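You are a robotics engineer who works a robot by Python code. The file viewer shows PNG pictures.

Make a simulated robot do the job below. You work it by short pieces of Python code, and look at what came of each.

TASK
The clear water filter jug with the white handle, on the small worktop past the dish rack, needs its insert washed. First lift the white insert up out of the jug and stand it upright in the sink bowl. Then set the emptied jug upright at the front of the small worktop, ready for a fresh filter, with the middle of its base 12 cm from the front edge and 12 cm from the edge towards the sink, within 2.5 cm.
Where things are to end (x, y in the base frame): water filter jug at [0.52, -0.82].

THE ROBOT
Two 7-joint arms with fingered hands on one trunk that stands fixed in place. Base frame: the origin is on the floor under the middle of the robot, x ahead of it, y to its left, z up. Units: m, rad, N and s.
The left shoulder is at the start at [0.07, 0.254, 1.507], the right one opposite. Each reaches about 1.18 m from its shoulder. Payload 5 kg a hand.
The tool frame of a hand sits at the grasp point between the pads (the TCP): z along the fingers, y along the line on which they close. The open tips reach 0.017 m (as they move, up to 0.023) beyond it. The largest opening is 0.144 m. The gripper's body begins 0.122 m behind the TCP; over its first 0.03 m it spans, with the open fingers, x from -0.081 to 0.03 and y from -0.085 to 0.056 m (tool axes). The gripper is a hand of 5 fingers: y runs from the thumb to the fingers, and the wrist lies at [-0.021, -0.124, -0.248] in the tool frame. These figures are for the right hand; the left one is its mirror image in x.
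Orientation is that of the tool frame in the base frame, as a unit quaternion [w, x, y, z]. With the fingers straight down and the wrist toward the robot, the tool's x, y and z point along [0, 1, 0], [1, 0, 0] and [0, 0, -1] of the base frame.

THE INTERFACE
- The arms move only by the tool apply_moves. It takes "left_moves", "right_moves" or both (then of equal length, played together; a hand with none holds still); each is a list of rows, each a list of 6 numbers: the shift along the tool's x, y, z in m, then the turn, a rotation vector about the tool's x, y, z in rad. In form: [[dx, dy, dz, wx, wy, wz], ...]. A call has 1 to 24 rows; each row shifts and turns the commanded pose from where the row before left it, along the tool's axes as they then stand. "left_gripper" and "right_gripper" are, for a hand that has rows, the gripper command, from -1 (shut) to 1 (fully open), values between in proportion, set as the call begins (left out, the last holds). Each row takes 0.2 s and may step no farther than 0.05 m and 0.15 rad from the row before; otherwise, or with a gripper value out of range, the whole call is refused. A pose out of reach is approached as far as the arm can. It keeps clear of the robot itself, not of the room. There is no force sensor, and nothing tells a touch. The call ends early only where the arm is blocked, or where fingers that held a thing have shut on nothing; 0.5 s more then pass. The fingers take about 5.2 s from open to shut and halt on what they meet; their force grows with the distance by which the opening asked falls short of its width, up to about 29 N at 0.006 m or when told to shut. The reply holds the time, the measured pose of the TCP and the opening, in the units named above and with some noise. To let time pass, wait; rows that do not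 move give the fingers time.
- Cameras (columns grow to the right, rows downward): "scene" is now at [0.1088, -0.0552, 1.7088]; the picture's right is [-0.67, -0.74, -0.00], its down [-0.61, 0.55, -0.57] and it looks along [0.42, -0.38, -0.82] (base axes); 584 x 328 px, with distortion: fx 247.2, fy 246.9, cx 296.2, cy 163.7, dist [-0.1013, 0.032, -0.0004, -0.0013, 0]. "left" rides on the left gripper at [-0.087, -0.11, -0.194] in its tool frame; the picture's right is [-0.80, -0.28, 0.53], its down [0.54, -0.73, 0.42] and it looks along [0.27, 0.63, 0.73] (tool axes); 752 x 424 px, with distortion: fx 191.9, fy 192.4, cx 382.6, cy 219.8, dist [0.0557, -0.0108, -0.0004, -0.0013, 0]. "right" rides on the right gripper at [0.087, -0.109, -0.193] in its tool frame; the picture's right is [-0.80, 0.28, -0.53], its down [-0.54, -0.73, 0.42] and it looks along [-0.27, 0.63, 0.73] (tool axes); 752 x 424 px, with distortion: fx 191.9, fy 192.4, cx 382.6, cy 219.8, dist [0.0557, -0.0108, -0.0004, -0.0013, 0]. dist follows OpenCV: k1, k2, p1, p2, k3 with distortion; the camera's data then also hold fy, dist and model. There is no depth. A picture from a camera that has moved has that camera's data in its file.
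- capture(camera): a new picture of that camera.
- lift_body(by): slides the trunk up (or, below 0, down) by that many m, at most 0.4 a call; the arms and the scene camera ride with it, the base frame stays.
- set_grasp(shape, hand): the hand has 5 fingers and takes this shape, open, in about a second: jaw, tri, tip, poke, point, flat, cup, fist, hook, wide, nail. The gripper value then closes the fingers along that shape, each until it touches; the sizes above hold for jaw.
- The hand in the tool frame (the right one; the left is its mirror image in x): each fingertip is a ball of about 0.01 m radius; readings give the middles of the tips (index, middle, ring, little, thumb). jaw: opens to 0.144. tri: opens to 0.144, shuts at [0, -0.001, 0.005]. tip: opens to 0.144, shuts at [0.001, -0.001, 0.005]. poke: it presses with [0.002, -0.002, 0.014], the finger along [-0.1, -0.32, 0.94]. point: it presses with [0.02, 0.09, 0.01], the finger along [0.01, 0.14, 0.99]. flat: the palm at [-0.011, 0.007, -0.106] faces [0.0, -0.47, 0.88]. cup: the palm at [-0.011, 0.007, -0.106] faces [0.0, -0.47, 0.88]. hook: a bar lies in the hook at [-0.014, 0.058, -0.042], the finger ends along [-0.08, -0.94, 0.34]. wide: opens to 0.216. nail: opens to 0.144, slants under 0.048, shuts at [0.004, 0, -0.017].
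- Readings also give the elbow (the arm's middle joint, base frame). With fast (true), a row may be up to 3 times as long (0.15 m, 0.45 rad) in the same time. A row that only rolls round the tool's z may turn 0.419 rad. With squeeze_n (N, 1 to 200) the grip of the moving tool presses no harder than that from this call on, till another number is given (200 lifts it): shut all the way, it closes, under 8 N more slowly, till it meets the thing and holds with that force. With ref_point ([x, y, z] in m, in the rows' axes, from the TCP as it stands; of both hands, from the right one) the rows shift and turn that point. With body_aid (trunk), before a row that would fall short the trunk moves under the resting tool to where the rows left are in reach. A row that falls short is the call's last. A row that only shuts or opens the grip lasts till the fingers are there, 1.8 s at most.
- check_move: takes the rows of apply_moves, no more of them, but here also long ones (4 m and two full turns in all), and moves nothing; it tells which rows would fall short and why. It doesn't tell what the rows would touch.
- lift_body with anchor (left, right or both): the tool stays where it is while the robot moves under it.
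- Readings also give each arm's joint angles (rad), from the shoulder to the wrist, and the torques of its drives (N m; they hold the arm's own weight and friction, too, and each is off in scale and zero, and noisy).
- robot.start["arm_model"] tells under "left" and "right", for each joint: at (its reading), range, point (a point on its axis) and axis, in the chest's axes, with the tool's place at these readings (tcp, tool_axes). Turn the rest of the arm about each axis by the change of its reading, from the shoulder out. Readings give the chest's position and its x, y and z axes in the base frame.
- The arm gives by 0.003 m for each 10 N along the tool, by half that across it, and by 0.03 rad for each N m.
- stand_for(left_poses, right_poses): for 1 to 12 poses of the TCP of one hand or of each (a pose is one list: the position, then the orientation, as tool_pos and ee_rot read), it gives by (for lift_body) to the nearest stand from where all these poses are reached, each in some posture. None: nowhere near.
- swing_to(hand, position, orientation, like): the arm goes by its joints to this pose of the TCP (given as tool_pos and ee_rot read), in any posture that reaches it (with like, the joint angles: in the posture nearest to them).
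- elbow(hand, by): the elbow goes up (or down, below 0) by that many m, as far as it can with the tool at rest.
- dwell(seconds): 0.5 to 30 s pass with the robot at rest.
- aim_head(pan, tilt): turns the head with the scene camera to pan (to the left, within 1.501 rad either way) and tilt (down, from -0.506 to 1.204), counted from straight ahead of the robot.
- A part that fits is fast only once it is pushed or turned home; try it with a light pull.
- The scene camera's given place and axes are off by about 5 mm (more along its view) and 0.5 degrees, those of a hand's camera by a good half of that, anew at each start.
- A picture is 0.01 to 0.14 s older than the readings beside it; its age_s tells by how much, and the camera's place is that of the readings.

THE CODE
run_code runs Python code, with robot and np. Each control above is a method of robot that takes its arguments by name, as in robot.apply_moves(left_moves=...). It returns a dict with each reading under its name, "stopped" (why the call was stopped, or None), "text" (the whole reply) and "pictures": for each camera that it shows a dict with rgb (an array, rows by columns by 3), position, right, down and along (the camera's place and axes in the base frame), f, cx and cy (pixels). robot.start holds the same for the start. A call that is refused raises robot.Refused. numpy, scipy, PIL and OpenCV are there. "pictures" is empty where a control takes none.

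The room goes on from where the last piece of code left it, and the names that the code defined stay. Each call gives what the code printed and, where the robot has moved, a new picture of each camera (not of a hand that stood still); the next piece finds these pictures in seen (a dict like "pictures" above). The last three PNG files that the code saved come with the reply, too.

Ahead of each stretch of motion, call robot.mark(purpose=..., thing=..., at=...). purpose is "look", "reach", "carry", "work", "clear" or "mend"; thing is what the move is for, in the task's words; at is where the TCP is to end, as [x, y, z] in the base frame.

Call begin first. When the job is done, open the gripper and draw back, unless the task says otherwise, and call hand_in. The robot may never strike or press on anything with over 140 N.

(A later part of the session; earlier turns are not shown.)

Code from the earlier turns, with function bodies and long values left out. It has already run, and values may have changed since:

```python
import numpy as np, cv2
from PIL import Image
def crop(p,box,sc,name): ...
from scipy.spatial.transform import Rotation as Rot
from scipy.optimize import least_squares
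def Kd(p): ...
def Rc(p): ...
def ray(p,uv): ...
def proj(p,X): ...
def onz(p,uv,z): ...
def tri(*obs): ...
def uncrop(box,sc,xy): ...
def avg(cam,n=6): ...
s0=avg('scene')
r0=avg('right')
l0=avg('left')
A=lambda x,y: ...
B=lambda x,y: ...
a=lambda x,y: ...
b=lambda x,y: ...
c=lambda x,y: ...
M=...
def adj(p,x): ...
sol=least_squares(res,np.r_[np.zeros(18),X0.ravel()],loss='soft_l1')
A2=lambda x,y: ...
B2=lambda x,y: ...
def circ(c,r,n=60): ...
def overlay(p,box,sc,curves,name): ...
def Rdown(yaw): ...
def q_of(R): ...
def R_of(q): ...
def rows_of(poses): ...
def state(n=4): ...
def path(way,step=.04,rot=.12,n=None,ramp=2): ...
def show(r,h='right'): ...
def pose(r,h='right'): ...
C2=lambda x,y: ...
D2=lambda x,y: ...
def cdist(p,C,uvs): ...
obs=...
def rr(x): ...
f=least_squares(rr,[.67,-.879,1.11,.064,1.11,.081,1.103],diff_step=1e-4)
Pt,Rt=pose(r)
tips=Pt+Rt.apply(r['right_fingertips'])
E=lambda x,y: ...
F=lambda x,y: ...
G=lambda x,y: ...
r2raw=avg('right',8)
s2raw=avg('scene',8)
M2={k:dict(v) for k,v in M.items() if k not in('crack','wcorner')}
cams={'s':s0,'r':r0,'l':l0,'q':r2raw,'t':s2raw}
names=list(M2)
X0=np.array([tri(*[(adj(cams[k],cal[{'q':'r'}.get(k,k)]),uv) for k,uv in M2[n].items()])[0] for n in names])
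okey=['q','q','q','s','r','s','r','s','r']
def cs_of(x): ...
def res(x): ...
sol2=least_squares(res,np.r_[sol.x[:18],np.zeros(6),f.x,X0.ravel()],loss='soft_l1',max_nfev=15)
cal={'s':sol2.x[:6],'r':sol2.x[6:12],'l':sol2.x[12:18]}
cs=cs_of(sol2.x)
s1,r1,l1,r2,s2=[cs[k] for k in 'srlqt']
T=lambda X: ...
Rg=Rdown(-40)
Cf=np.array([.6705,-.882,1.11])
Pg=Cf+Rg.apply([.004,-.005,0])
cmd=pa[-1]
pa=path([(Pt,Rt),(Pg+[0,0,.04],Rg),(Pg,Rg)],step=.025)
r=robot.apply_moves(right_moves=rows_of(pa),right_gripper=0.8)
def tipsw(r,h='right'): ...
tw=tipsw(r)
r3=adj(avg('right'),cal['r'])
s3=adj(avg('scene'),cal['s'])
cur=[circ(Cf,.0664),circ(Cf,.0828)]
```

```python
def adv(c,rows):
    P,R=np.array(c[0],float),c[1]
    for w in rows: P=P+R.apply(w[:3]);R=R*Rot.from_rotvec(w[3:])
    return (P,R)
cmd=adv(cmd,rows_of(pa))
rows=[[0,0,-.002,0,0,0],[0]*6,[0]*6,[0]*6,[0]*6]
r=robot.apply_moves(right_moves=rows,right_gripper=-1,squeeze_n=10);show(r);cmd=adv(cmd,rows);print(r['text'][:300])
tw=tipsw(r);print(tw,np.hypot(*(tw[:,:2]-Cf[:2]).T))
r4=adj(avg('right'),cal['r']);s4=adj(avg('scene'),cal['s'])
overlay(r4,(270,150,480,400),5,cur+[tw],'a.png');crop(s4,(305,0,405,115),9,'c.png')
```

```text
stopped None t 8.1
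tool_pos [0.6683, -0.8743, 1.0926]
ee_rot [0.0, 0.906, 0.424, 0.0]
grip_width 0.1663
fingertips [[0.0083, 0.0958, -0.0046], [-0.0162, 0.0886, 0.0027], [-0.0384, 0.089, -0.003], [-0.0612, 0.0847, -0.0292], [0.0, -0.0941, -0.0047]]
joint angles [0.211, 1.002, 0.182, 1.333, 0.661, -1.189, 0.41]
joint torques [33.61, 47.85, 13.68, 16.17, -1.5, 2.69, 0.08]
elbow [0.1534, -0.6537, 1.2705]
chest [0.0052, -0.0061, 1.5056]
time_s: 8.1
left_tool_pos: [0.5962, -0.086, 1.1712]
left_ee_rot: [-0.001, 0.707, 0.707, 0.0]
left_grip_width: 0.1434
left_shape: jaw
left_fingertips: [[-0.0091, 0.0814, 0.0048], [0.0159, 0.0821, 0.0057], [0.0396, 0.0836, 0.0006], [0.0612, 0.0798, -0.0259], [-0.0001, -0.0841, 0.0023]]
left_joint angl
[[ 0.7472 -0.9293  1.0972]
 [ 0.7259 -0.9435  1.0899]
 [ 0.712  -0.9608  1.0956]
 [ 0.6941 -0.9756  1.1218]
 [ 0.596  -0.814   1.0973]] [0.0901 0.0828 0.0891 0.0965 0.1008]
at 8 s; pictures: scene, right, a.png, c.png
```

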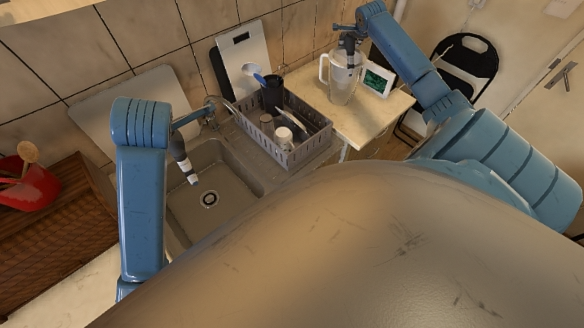

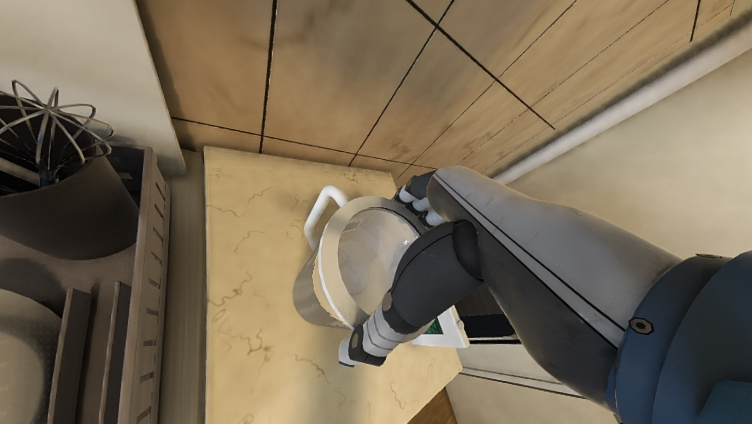

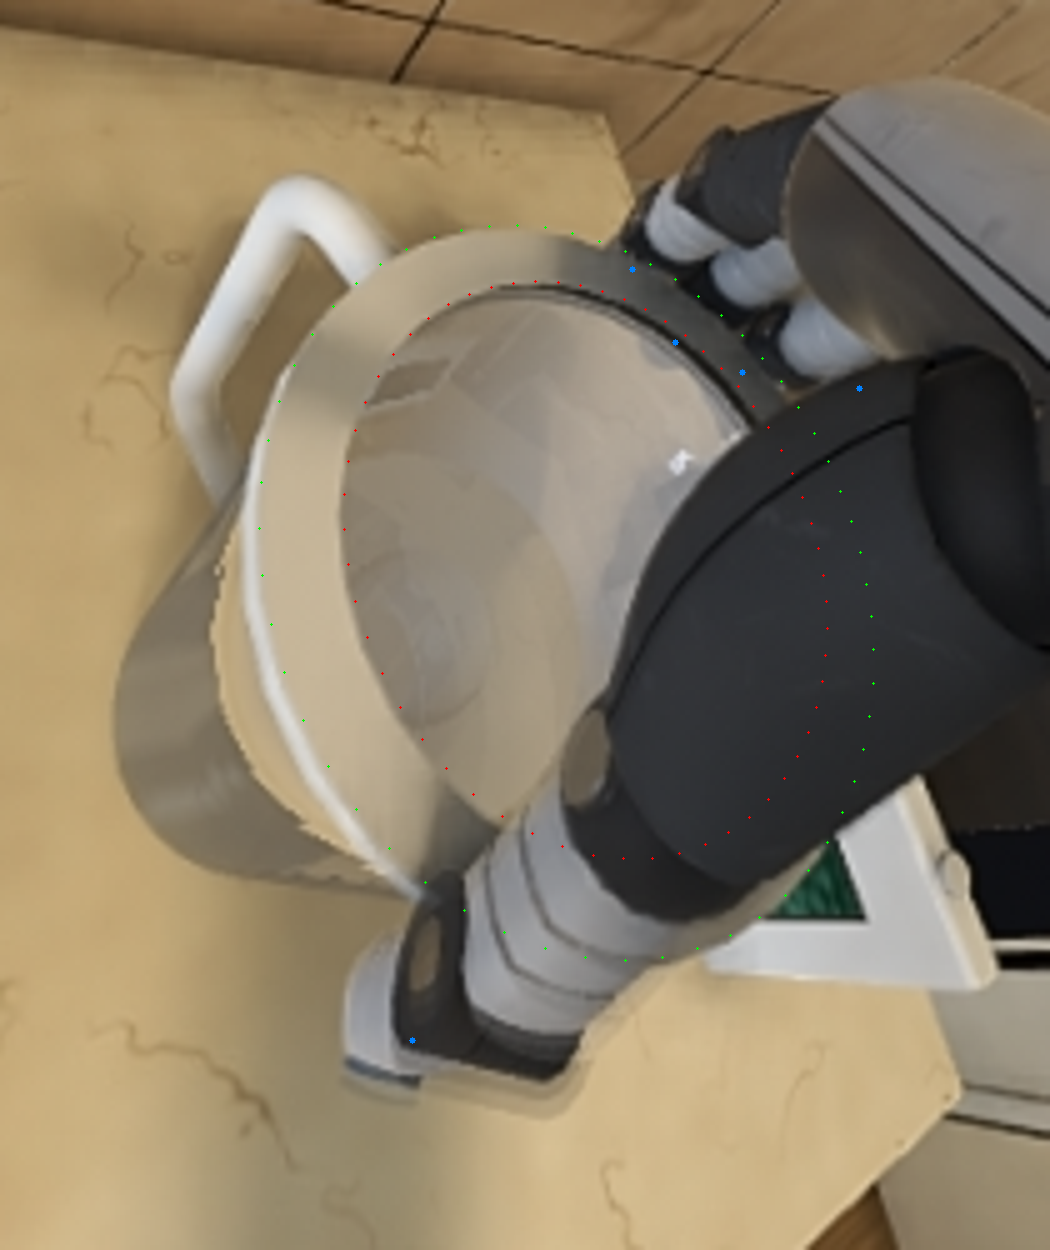

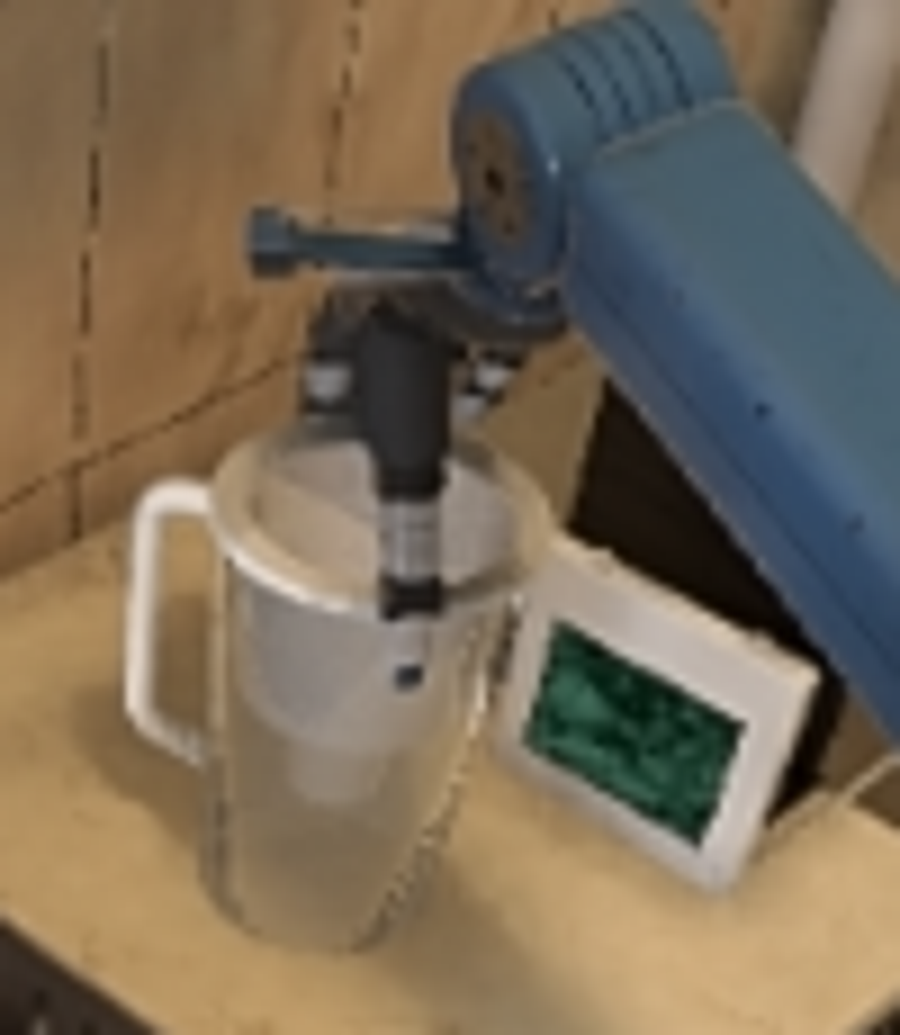

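```python
robot.mark(purpose='carry',thing='white insert',at=[.63,-.13,.85])
rows=[[0,0,-d,0,0,0] for d in (.003,.005,.007,.009,.009,.007)]
r=robot.apply_moves(right_moves=rows);show(r);cmd=adv(cmd,rows)
tw=tipsw(r);print(tw)
r5=adj(avg('right'),cal['r']);s5=adj(avg('scene'),cal['s'])
cur=[circ(Cf+[0,0,.04],.0664),circ(Cf+[0,0,.04],.0828)]
overlay(r5,(270,150,480,400),5,cur+[tw],'a.png');crop(s5,(305,0,405,115),9,'c.png')
```

```text
stopped None t 10.8
tool_pos [0.6693, -0.874, 1.1326]
ee_rot [-0.001, 0.906, 0.424, 0.0]
grip_width 0.1587
fingertips [[0.0075, 0.0906, -0.0027], [-0.0148, 0.0895, 0.0028], [-0.0391, 0.0864, -0.0019], [-0.0612, 0.0843, -0.0287], [-0.0006, -0.0813, 0.0029]]
joint angles [0.234, 1.033, 0.194, 1.367, 0.684, -1.253, 0.414]
joint torques [38.79, 52.46, 16.15, 18.49, -1.95, 3.93, 0.23]
elbow [0.1595, -0.6567, 1.2873]
chest [0.0067, -0.0058, 1.5062]
[[ 0.7437 -0.9263  1.1351]
 [ 0.7285 -0.9427  1.1296]
 [ 0.7106 -0.9594  1.1343]
 [ 0.6948 -0.9751  1.1611]
 [ 0.6065 -0.8224  1.1298]]
at 11 s; pictures: scene, right, a.png, c.png
```

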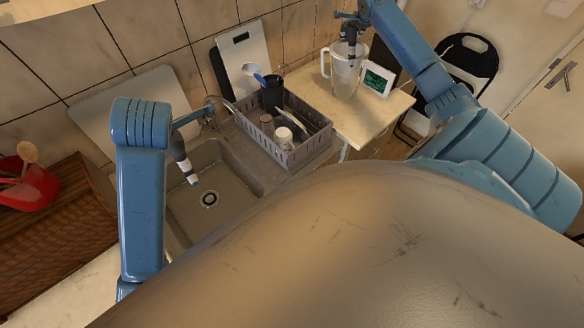

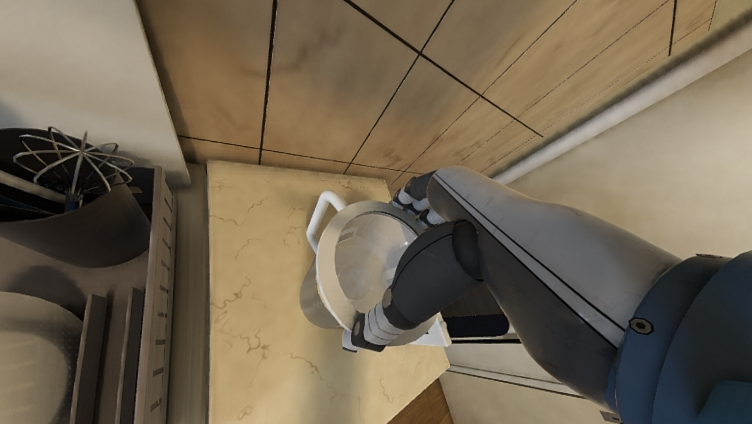

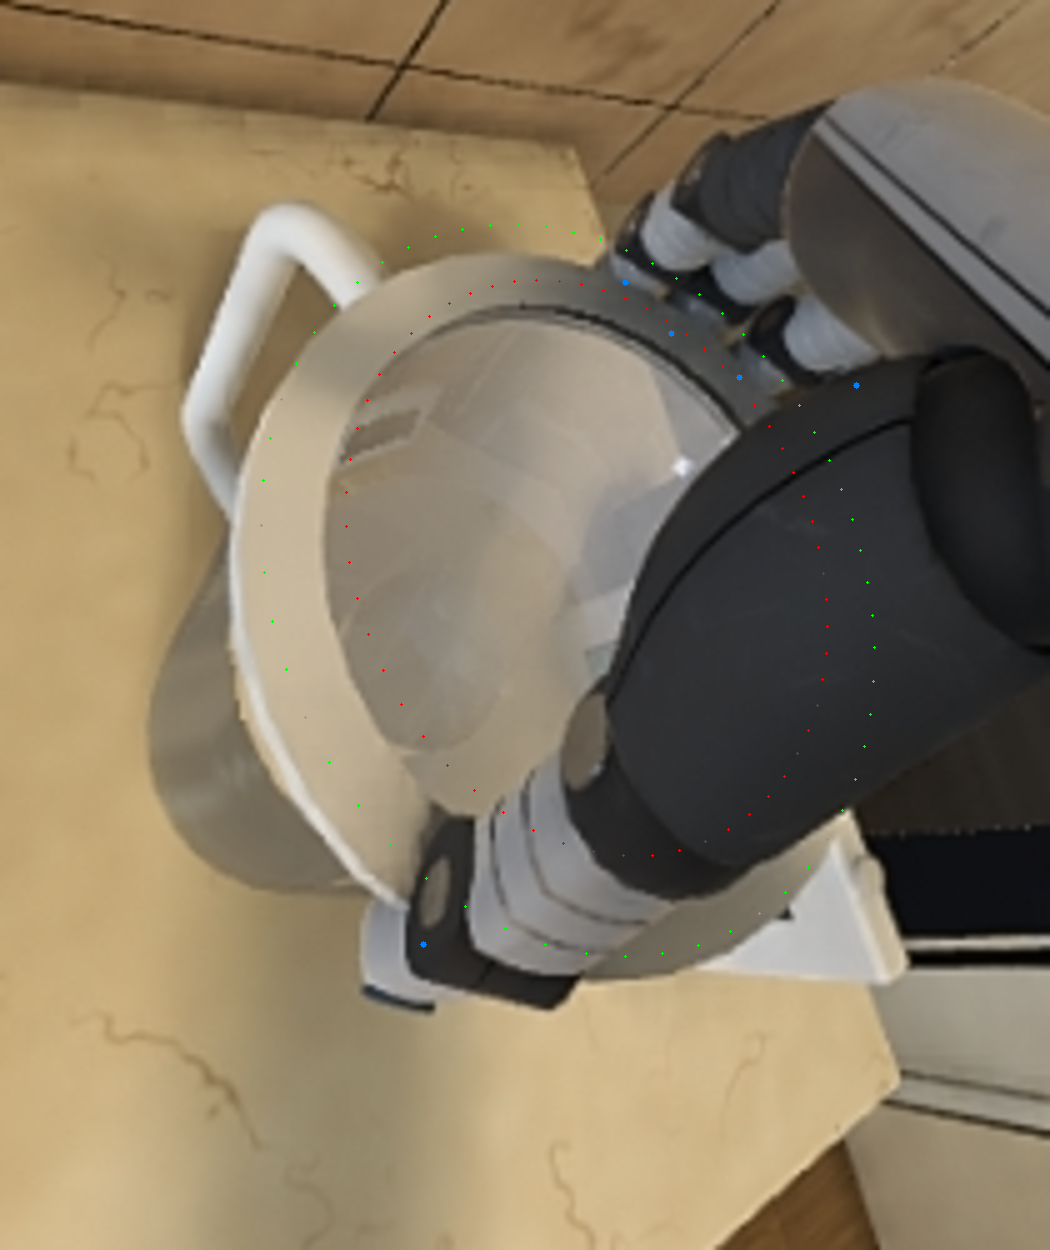

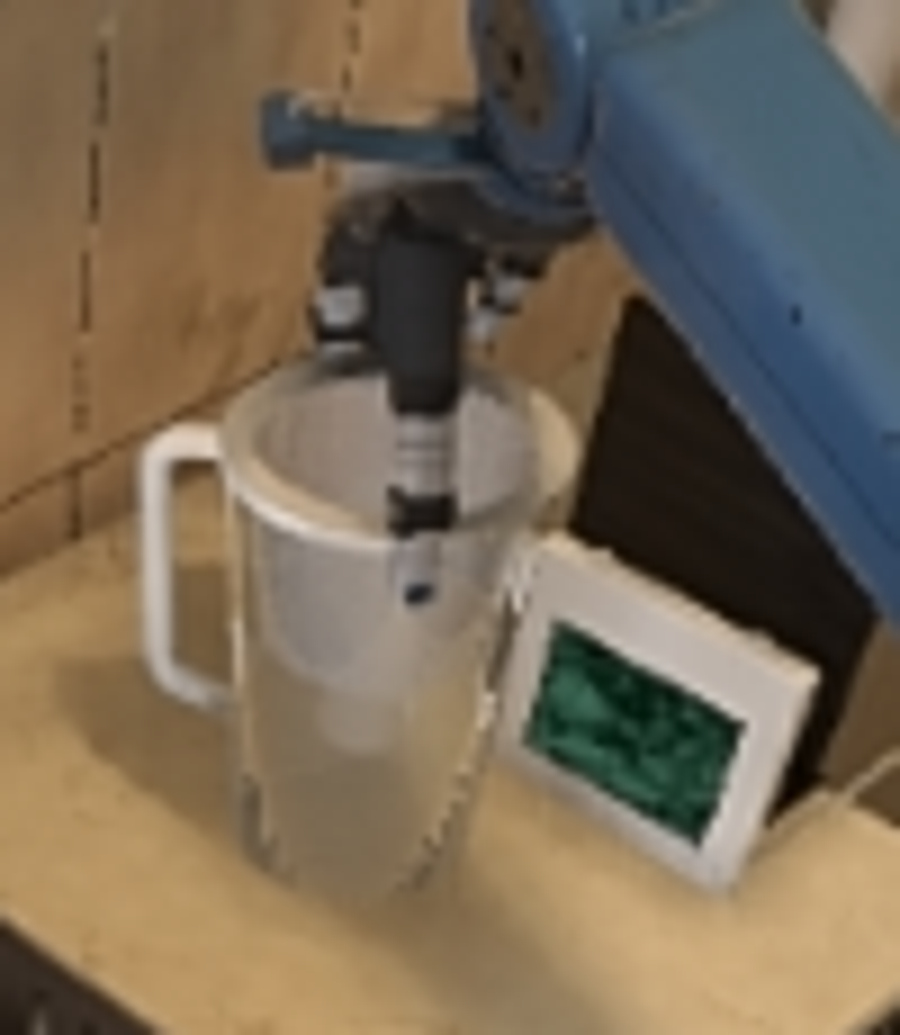

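```python
r5=adj(avg('right',10),cal['r']);s5=adj(avg('scene',10),cal['s'])
def side(ps,box,sc,name):
    ims=[np.array(Image.fromarray(p['rgb']).crop(box).resize(((box[2]-box[0])*sc,(box[3]-box[1])*sc),Image.LANCZOS)) for p in ps]
    Image.fromarray(np.hstack(ims)).save(name)
side([s3,s4,s5],(314,30,376,112),9,'a.png')
side([r3,r4,r5],(285,175,385,345),6,'b.png')
side([r4,r5],(365,170,455,250),9,'c.png')
```

```text
at 11 s; pictures: a.png, b.png, c.png
```

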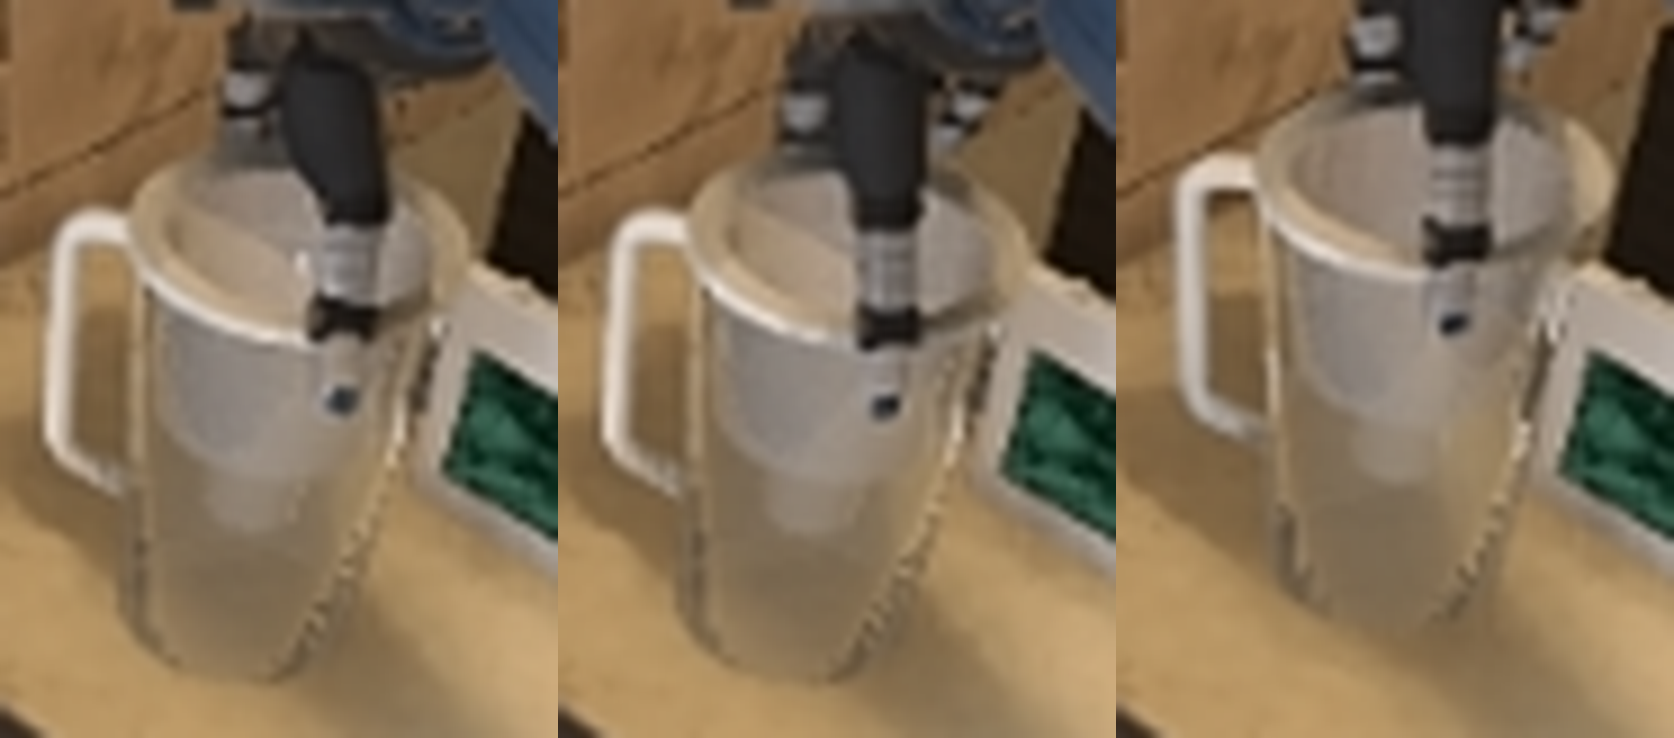

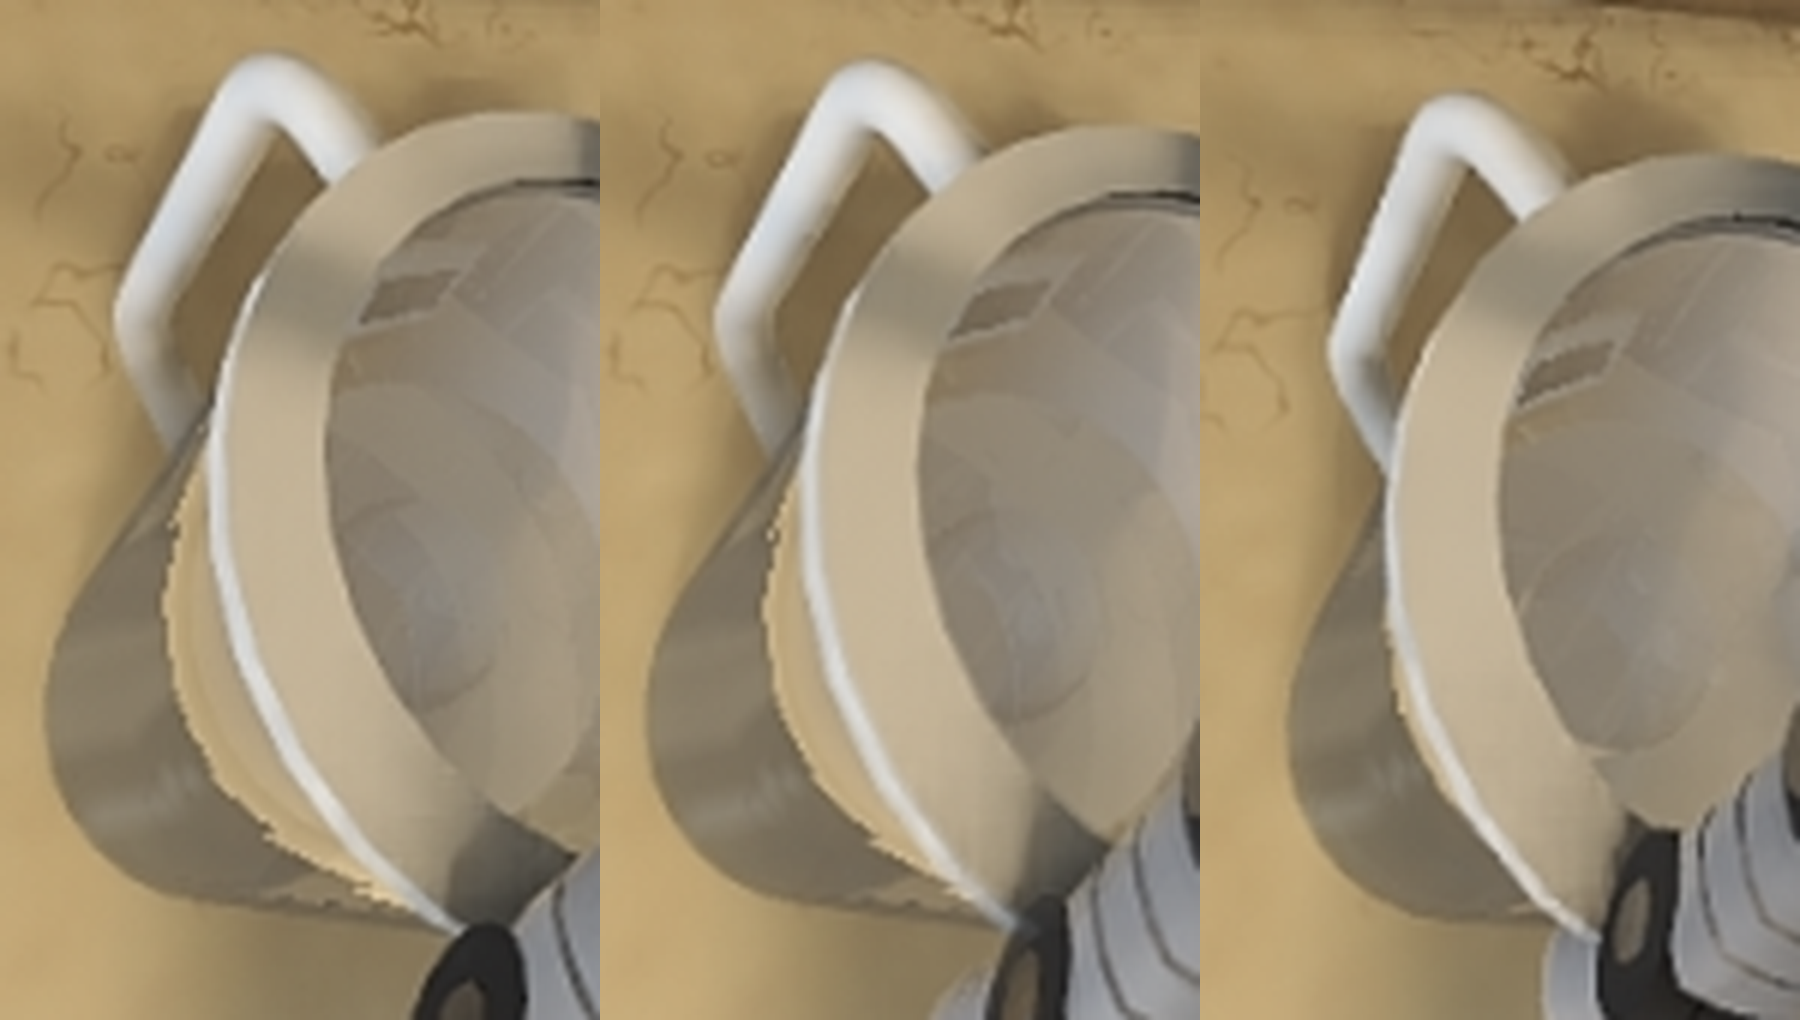

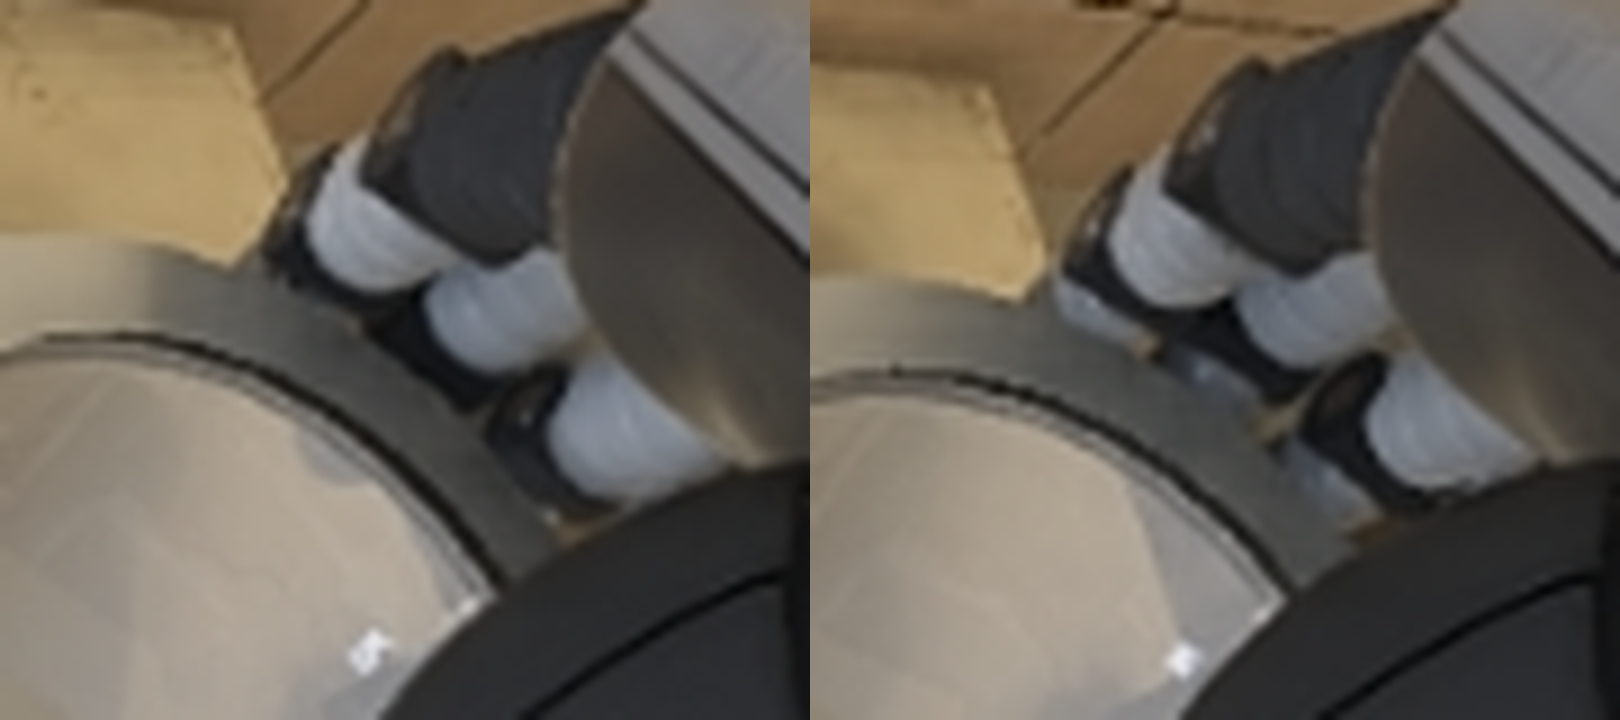

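```python
H=lambda x,y:uncrop((270,150),5,(x,y))
def ring(x,rad,dz=0,n=361):
    return x[:3]+Rot.from_rotvec([x[3],x[4],0]).apply(circ([0,0,dz],rad,n))
def fitfl(ob,x0):
    def rr(x):
        Cs={'in':ring(x,.0664),'ot':ring(x,.0825),'ob':ring(x,.0825,-.006)}
        return np.concatenate([cdist(p,Cs[k],u) for p,k,u in ob])
    f=least_squares(rr,x0);print('fit',f.x,np.std(f.fun));return f.x
ob5=[(r5,'in',[H(*q) for q in [(323,540),(332,460),(365,385),(420,333),(480,309),(540,304),(600,318),(660,352),(720,412),(335,630),(375,725)]]),
(r5,'ot',[H(*q) for q in [(290,375),(345,310),(420,268),(500,253),(560,259),(640,290),(720,345),(775,402),(240,560),(250,660),(285,755),(340,840),(650,979),(720,960),(780,905),(830,840)]]),
(s5,'ot',[D2(*q) for q in [(222,425),(250,378),(300,358),(560,405),(582,450),(560,495),(260,498),(330,530)]])]
x5=fitfl(ob5,np.r_[Cf+[0,0,.03],0,0])
ob3=[(r3,'in',[H(*q) for q in [(345,500),(355,415),(385,355),(430,310),(490,281),(550,274),(610,288),(680,329),(740,388),(355,600),(385,680),(430,748),(490,800)]]),
(r3,'ot',[H(*q) for q in [(310,330),(355,278),(420,237),(500,218),(580,229),(650,258),(720,310),(780,376),(262,520),(272,620),(305,725),(360,815)]]),
(s1,'ot',obs[5][2]),(r2,'in',obs[0][2]),(r1,'in',obs[4][2])]
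x3=fitfl(ob3,np.r_[Cf,0,0])
loc=Rot.from_rotvec([x5[3],x5[4],0]).inv().apply(tipsw(r)-x5[:3]);print(np.c_[np.hypot(loc[:,0],loc[:,1]),loc[:,2]])
overlay(r5,(270,150,480,400),5,[ring(x5,.0664,0,60),ring(x5,.0825,0,60),ring(x5,.06,-.235,60)],'a.png')
overlay(s5,(305,0,405,115),9,[ring(x5,.0664,0,60),ring(x5,.0825,0,60),ring(x5,.06,-.235,60)],'b.png')
overlay(r1,(385,130,455,205),14,[ring(x3,.0825,-.006,90),ring(x3,.075,-.01,90),ring(x3,.072,-.05,90),ring(x3,.06,-.235,60)],'c.png')
```

```text
fit [ 0.6668 -0.8788  1.1452 -0.0181  0.0347] 0.5508926083520218
fit [ 0.6707 -0.8825  1.1102  0.0066 -0.0013] 0.37402240748817867
[[ 0.0905 -0.0082]
 [ 0.089  -0.0146]
 [ 0.0917 -0.0108]
 [ 0.1004  0.0151]
 [ 0.0824 -0.0164]]
at 11 s; pictures: a.png, b.png, c.png
```

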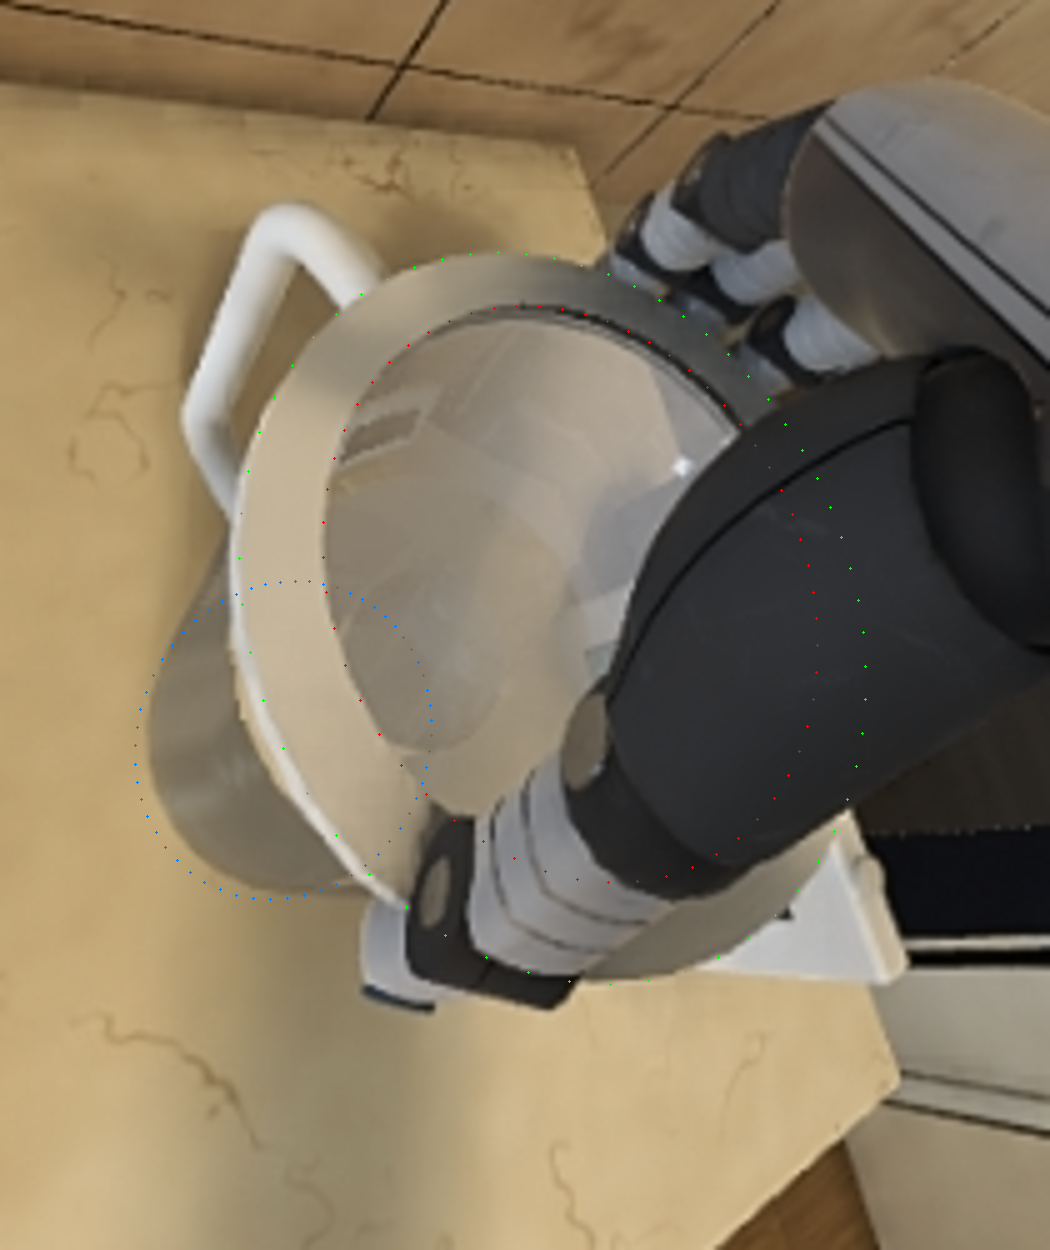

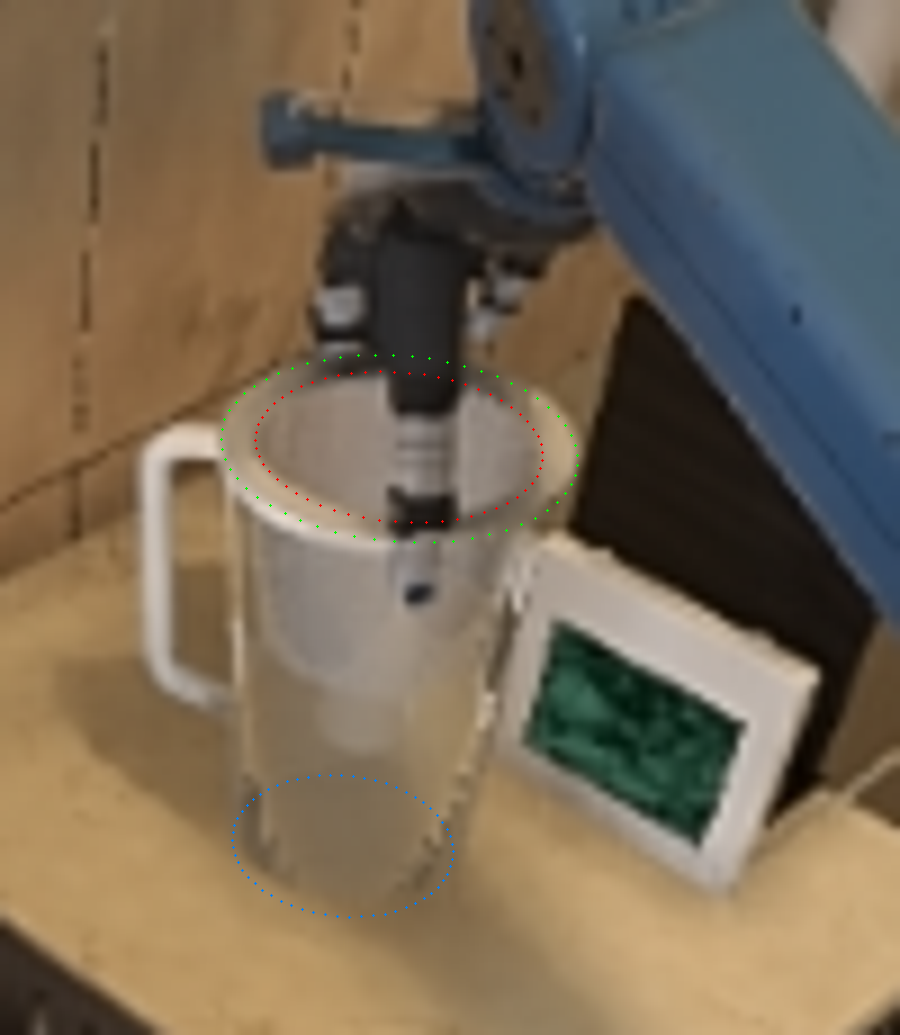

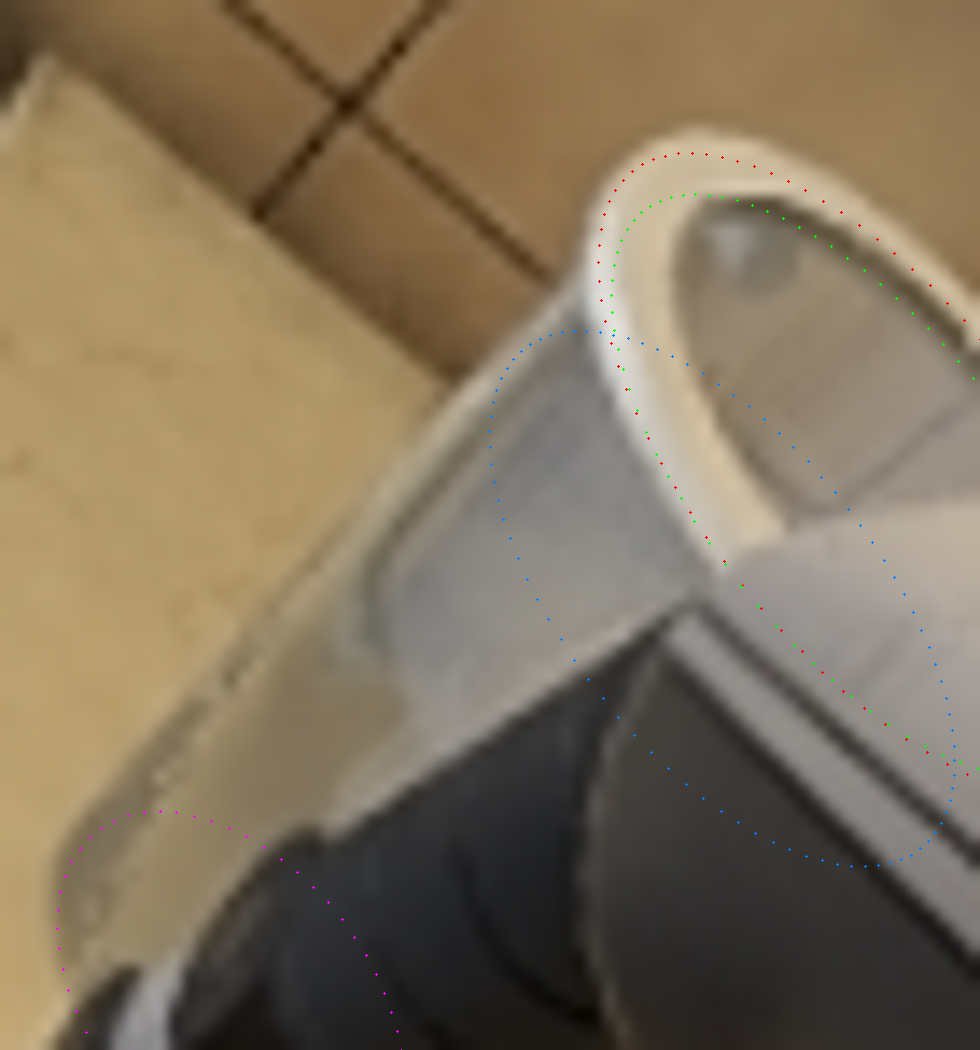

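```python
def ontoolx(p,ps,uv,x=0):
    o,v=ray(p,uv);o=ps[1].inv().apply(o-ps[0]);v=ps[1].inv().apply(v);return o+v*(x-o[0])/v[0]
ps5=pose(r)
# camera rides with the tool, so r5's geometry serves for all hand pictures
for n,ip,mcp,nail in [('r2',E(757,880),None,E(712,1150)),('r3',H(458,983),H(653,782),H(378,1240)),('r4',H(425,958),H(586,757),H(383,1074)),('r5',H(434,892),H(586,738),H(398,998))]:
    print(n,'IP',ontoolx(r5,ps5,ip,.011),'MCP',ontoolx(r5,ps5,mcp,.012) if mcp else None,'nail',ontoolx(r5,ps5,nail,0))
print('flange c',ps5[1].inv().apply(x5[:3]-ps5[0]))
def silr(p,uv,c):
    o,v=ray(p,uv);t=-(o[:2]-c[:2])@v[:2]/(v[:2]@v[:2]);P=o+v*t;return round(float(np.hypot(*(P[:2]-c[:2]))),4),round(float(P[2]),3)
J=lambda x,y:uncrop((385,130),14,(x,y))
print([silr(r1,J(*q),x3) for q in [(575,275),(460,388),(330,540),(230,660),(100,812)]])
print([silr(r3,H(*q),x3) for q in [(245,470),(200,532),(150,605),(420,897),(330,886),(250,875)]])
print([silr(s1,A2(*q),x3) for q in [(218,340),(212,500),(205,700),(625,400),(585,540),(530,700)]])
crop(r5,(330,290,400,365),14,'a.png')
```

```text
r2 IP [ 0.011  -0.0917 -0.0373] MCP None nail [ 0.     -0.1264 -0.0284]
r3 IP [ 0.011  -0.0895 -0.0393] MCP [ 0.012  -0.065  -0.0799] nail [ 0.     -0.1189 -0.0165]
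r4 IP [ 0.011  -0.0866 -0.0253] MCP [ 0.012  -0.0595 -0.0608] nail [ 0.     -0.1009  0.0004]
r5 IP [ 0.011  -0.077  -0.0204] MCP [ 0.012  -0.0563 -0.0593] nail [ 0.     -0.0901  0.0046]
flange c [-0.0053  0.0011 -0.0126]
[(0.0756, 1.083), (0.0761, 1.046), (0.0726, 0.994), (0.069, 0.95), (0.0645, 0.885)]
[(0.0731, 1.015), (0.0708, 0.955), (0.0662, 0.857), (0.0712, 1.009), (0.0669, 0.934), (0.0607, 0.835)]
[(0.0786, 1.067), (0.0738, 0.996), (0.0667, 0.897), (0.0735, 1.067), (0.0712, 1.004), (0.0647, 0.923)]
at 11 s; pictures: a.png
```

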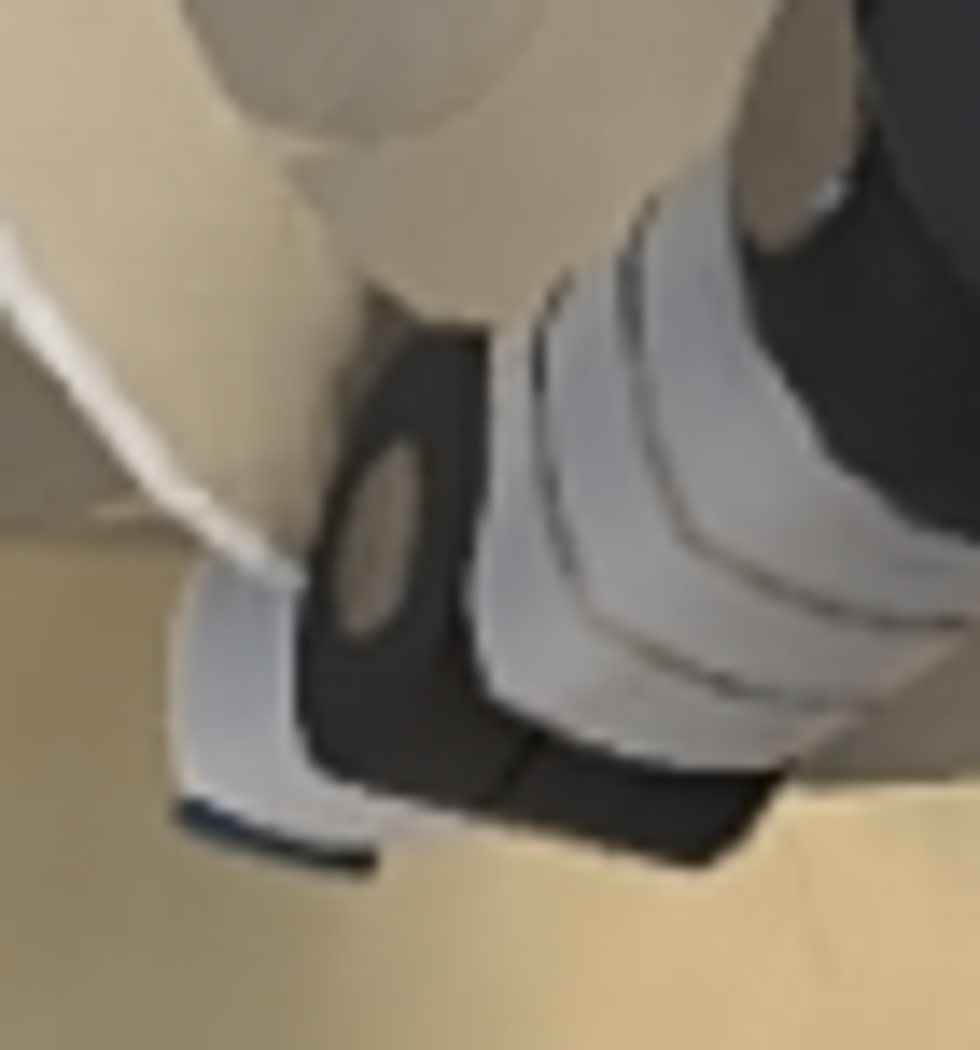

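```python
K0=lambda i:(lambda x,y:uncrop((285,175),6,(x-600*i,y))); L0=lambda i:(lambda x,y:uncrop((314,30),9,(x-558*i,y)))
b3=[(r3,[K0(0)(*q) for q in [(55,640),(45,700),(52,770),(80,835),(125,880),(170,897)]]),(s3,[L0(0)(*q) for q in [(120,610),(140,650),(185,677),(250,684),(305,672),(338,635)]])]
b5=[(r5,[K0(2)(*q) for q in [(1298,655),(1288,720),(1297,790),(1330,855),(1380,900),(1435,919)]]),(s5,[L0(2)(*q) for q in [(1275,560),(1293,597),(1335,625),(1395,633),(1452,618),(1490,580)]])]
f3=least_squares(lambda x:np.concatenate([cdist(p,circ([x[0],x[1],x[2]],x[3],361),u) for p,u in b3]),[.67,-.88,.875,.06]);print(f3.x,f3.fun)
f5=least_squares(lambda x:np.concatenate([cdist(p,ring(np.r_[x,-.04,.04],f3.x[3]),u) for p,u in b5]),[.66,-.88,.91]);print(f5.x,f5.fun,f5.x-f3.x[:3])
for n,u3,v3,u5,v5 in [('handle top',(272,85),(80,232),(1462,120),(1200,178)),('handle low',(143,315),(62,445),(1356,352),(1197,398))]:
    X3,e3=tri((r3,K0(0)(*u3)),(s3,L0(0)(*v3)));X5,e5=tri((r5,K0(2)(*u5)),(s5,L0(2)(*v5)));print(n,X3,X5,X5-X3,e3,e5)
```

```text
[ 0.6716 -0.8789  0.8797  0.0623] [ 0.3747 -0.2487 -0.4578  0.0073  0.4144 -0.0582 -0.0224  0.242   0.2065 -0.1988 -0.0715 -0.204 ]
[ 0.6617 -0.8888  0.9189] [ 0.6814 -0.0592 -0.3641 -0.3     0.1402  0.2909 -0.7371 -0.1607  0.351   0.273  -0.0558 -0.4004] [-0.0098 -0.0099  0.0392]
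handle top [ 0.777  -0.8411  1.0797] [ 0.7759 -0.8403  1.1092] [-0.0011  0.0008  0.0295] [0.0009, 0.0009] [0.0002, 0.0002]
handle low [ 0.7806 -0.8475  0.9451] [ 0.7705 -0.8487  0.9799] [-0.0101 -0.0012  0.0348] [0.0007, 0.0007] [0.0002, 0.0002]
at 11 s; pictures: none, as the robot has not moved
```

```python
def go(deltas,**kw):
    global cmd,r
    rows=[[float(t) for t in cmd[1].inv().apply(d)]+[0,0,0] for d in deltas]
    r=robot.apply_moves(right_moves=rows,**kw);cmd=adv(cmd,rows);show(r)
robot.mark(purpose='mend',thing='water filter jug',at=[.661,-.881,1.097])
go([[0,0,-.005],[0,0,-.009],[0,0,-.009],[0,0,-.006],[0,0,-.004],[-.003,-.003,-.0015],[-.003,-.002,-.001],[-.002,-.002,-.0005]])
go([[0,0,0]],right_gripper=-1,squeeze_n=1.5)
r6=adj(avg('right'),cal['r']);s6=adj(avg('scene'),cal['s'])
side([s3,s5,s6],(314,30,376,112),9,'a.png');crop(r6,(270,150,480,400),5,'b.png')
```

```text
stopped None t 12.6
tool_pos [0.6604, -0.8809, 1.0971]
ee_rot [0.0, 0.905, 0.424, 0.002]
grip_width 0.1565
fingertips [[0.0075, 0.0906, -0.0027], [-0.0142, 0.0898, 0.0031], [-0.0391, 0.0864, -0.0019], [-0.0612, 0.0843, -0.0287], [0.0, -0.0807, 0.0029]]
joint angles [0.185, 1.011, 0.213, 1.342, 0.677, -1.194, 0.4]
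joint torques [35.07, 50.86, 15.08, 18.76, -1.54, 3.64, 0.26]
elbow [0.1492, -0.6533, 1.2758]
chest [0.0063, -0.0056, 1.5062]
stopped None t 13.3
tool_pos [0.6603, -0.8807, 1.0974]
ee_rot [-0.001, 0.906, 0.424, 0.0]
grip_width 0.157
fingertips [[0.0083, 0.0922, -0.0034], [-0.0165, 0.0873, 0.0018], [-0.039, 0.0872, -0.0014], [-0.0612, 0.0843, -0.0287], [-0.0009, -0.0831, 0.0027]]
joint angles [0.19, 1.012, 0.208, 1.339, 0.679, -1.197, 0.398]
joint torques [34.92, 49.79, 14.82, 18.31, -1.53, 3.6, 0.22]
elbow [0.1503, -0.6552, 1.274]
chest [0.0068, -0.006, 1.5053]
at 13 s; pictures: scene, right, a.png, b.png
```

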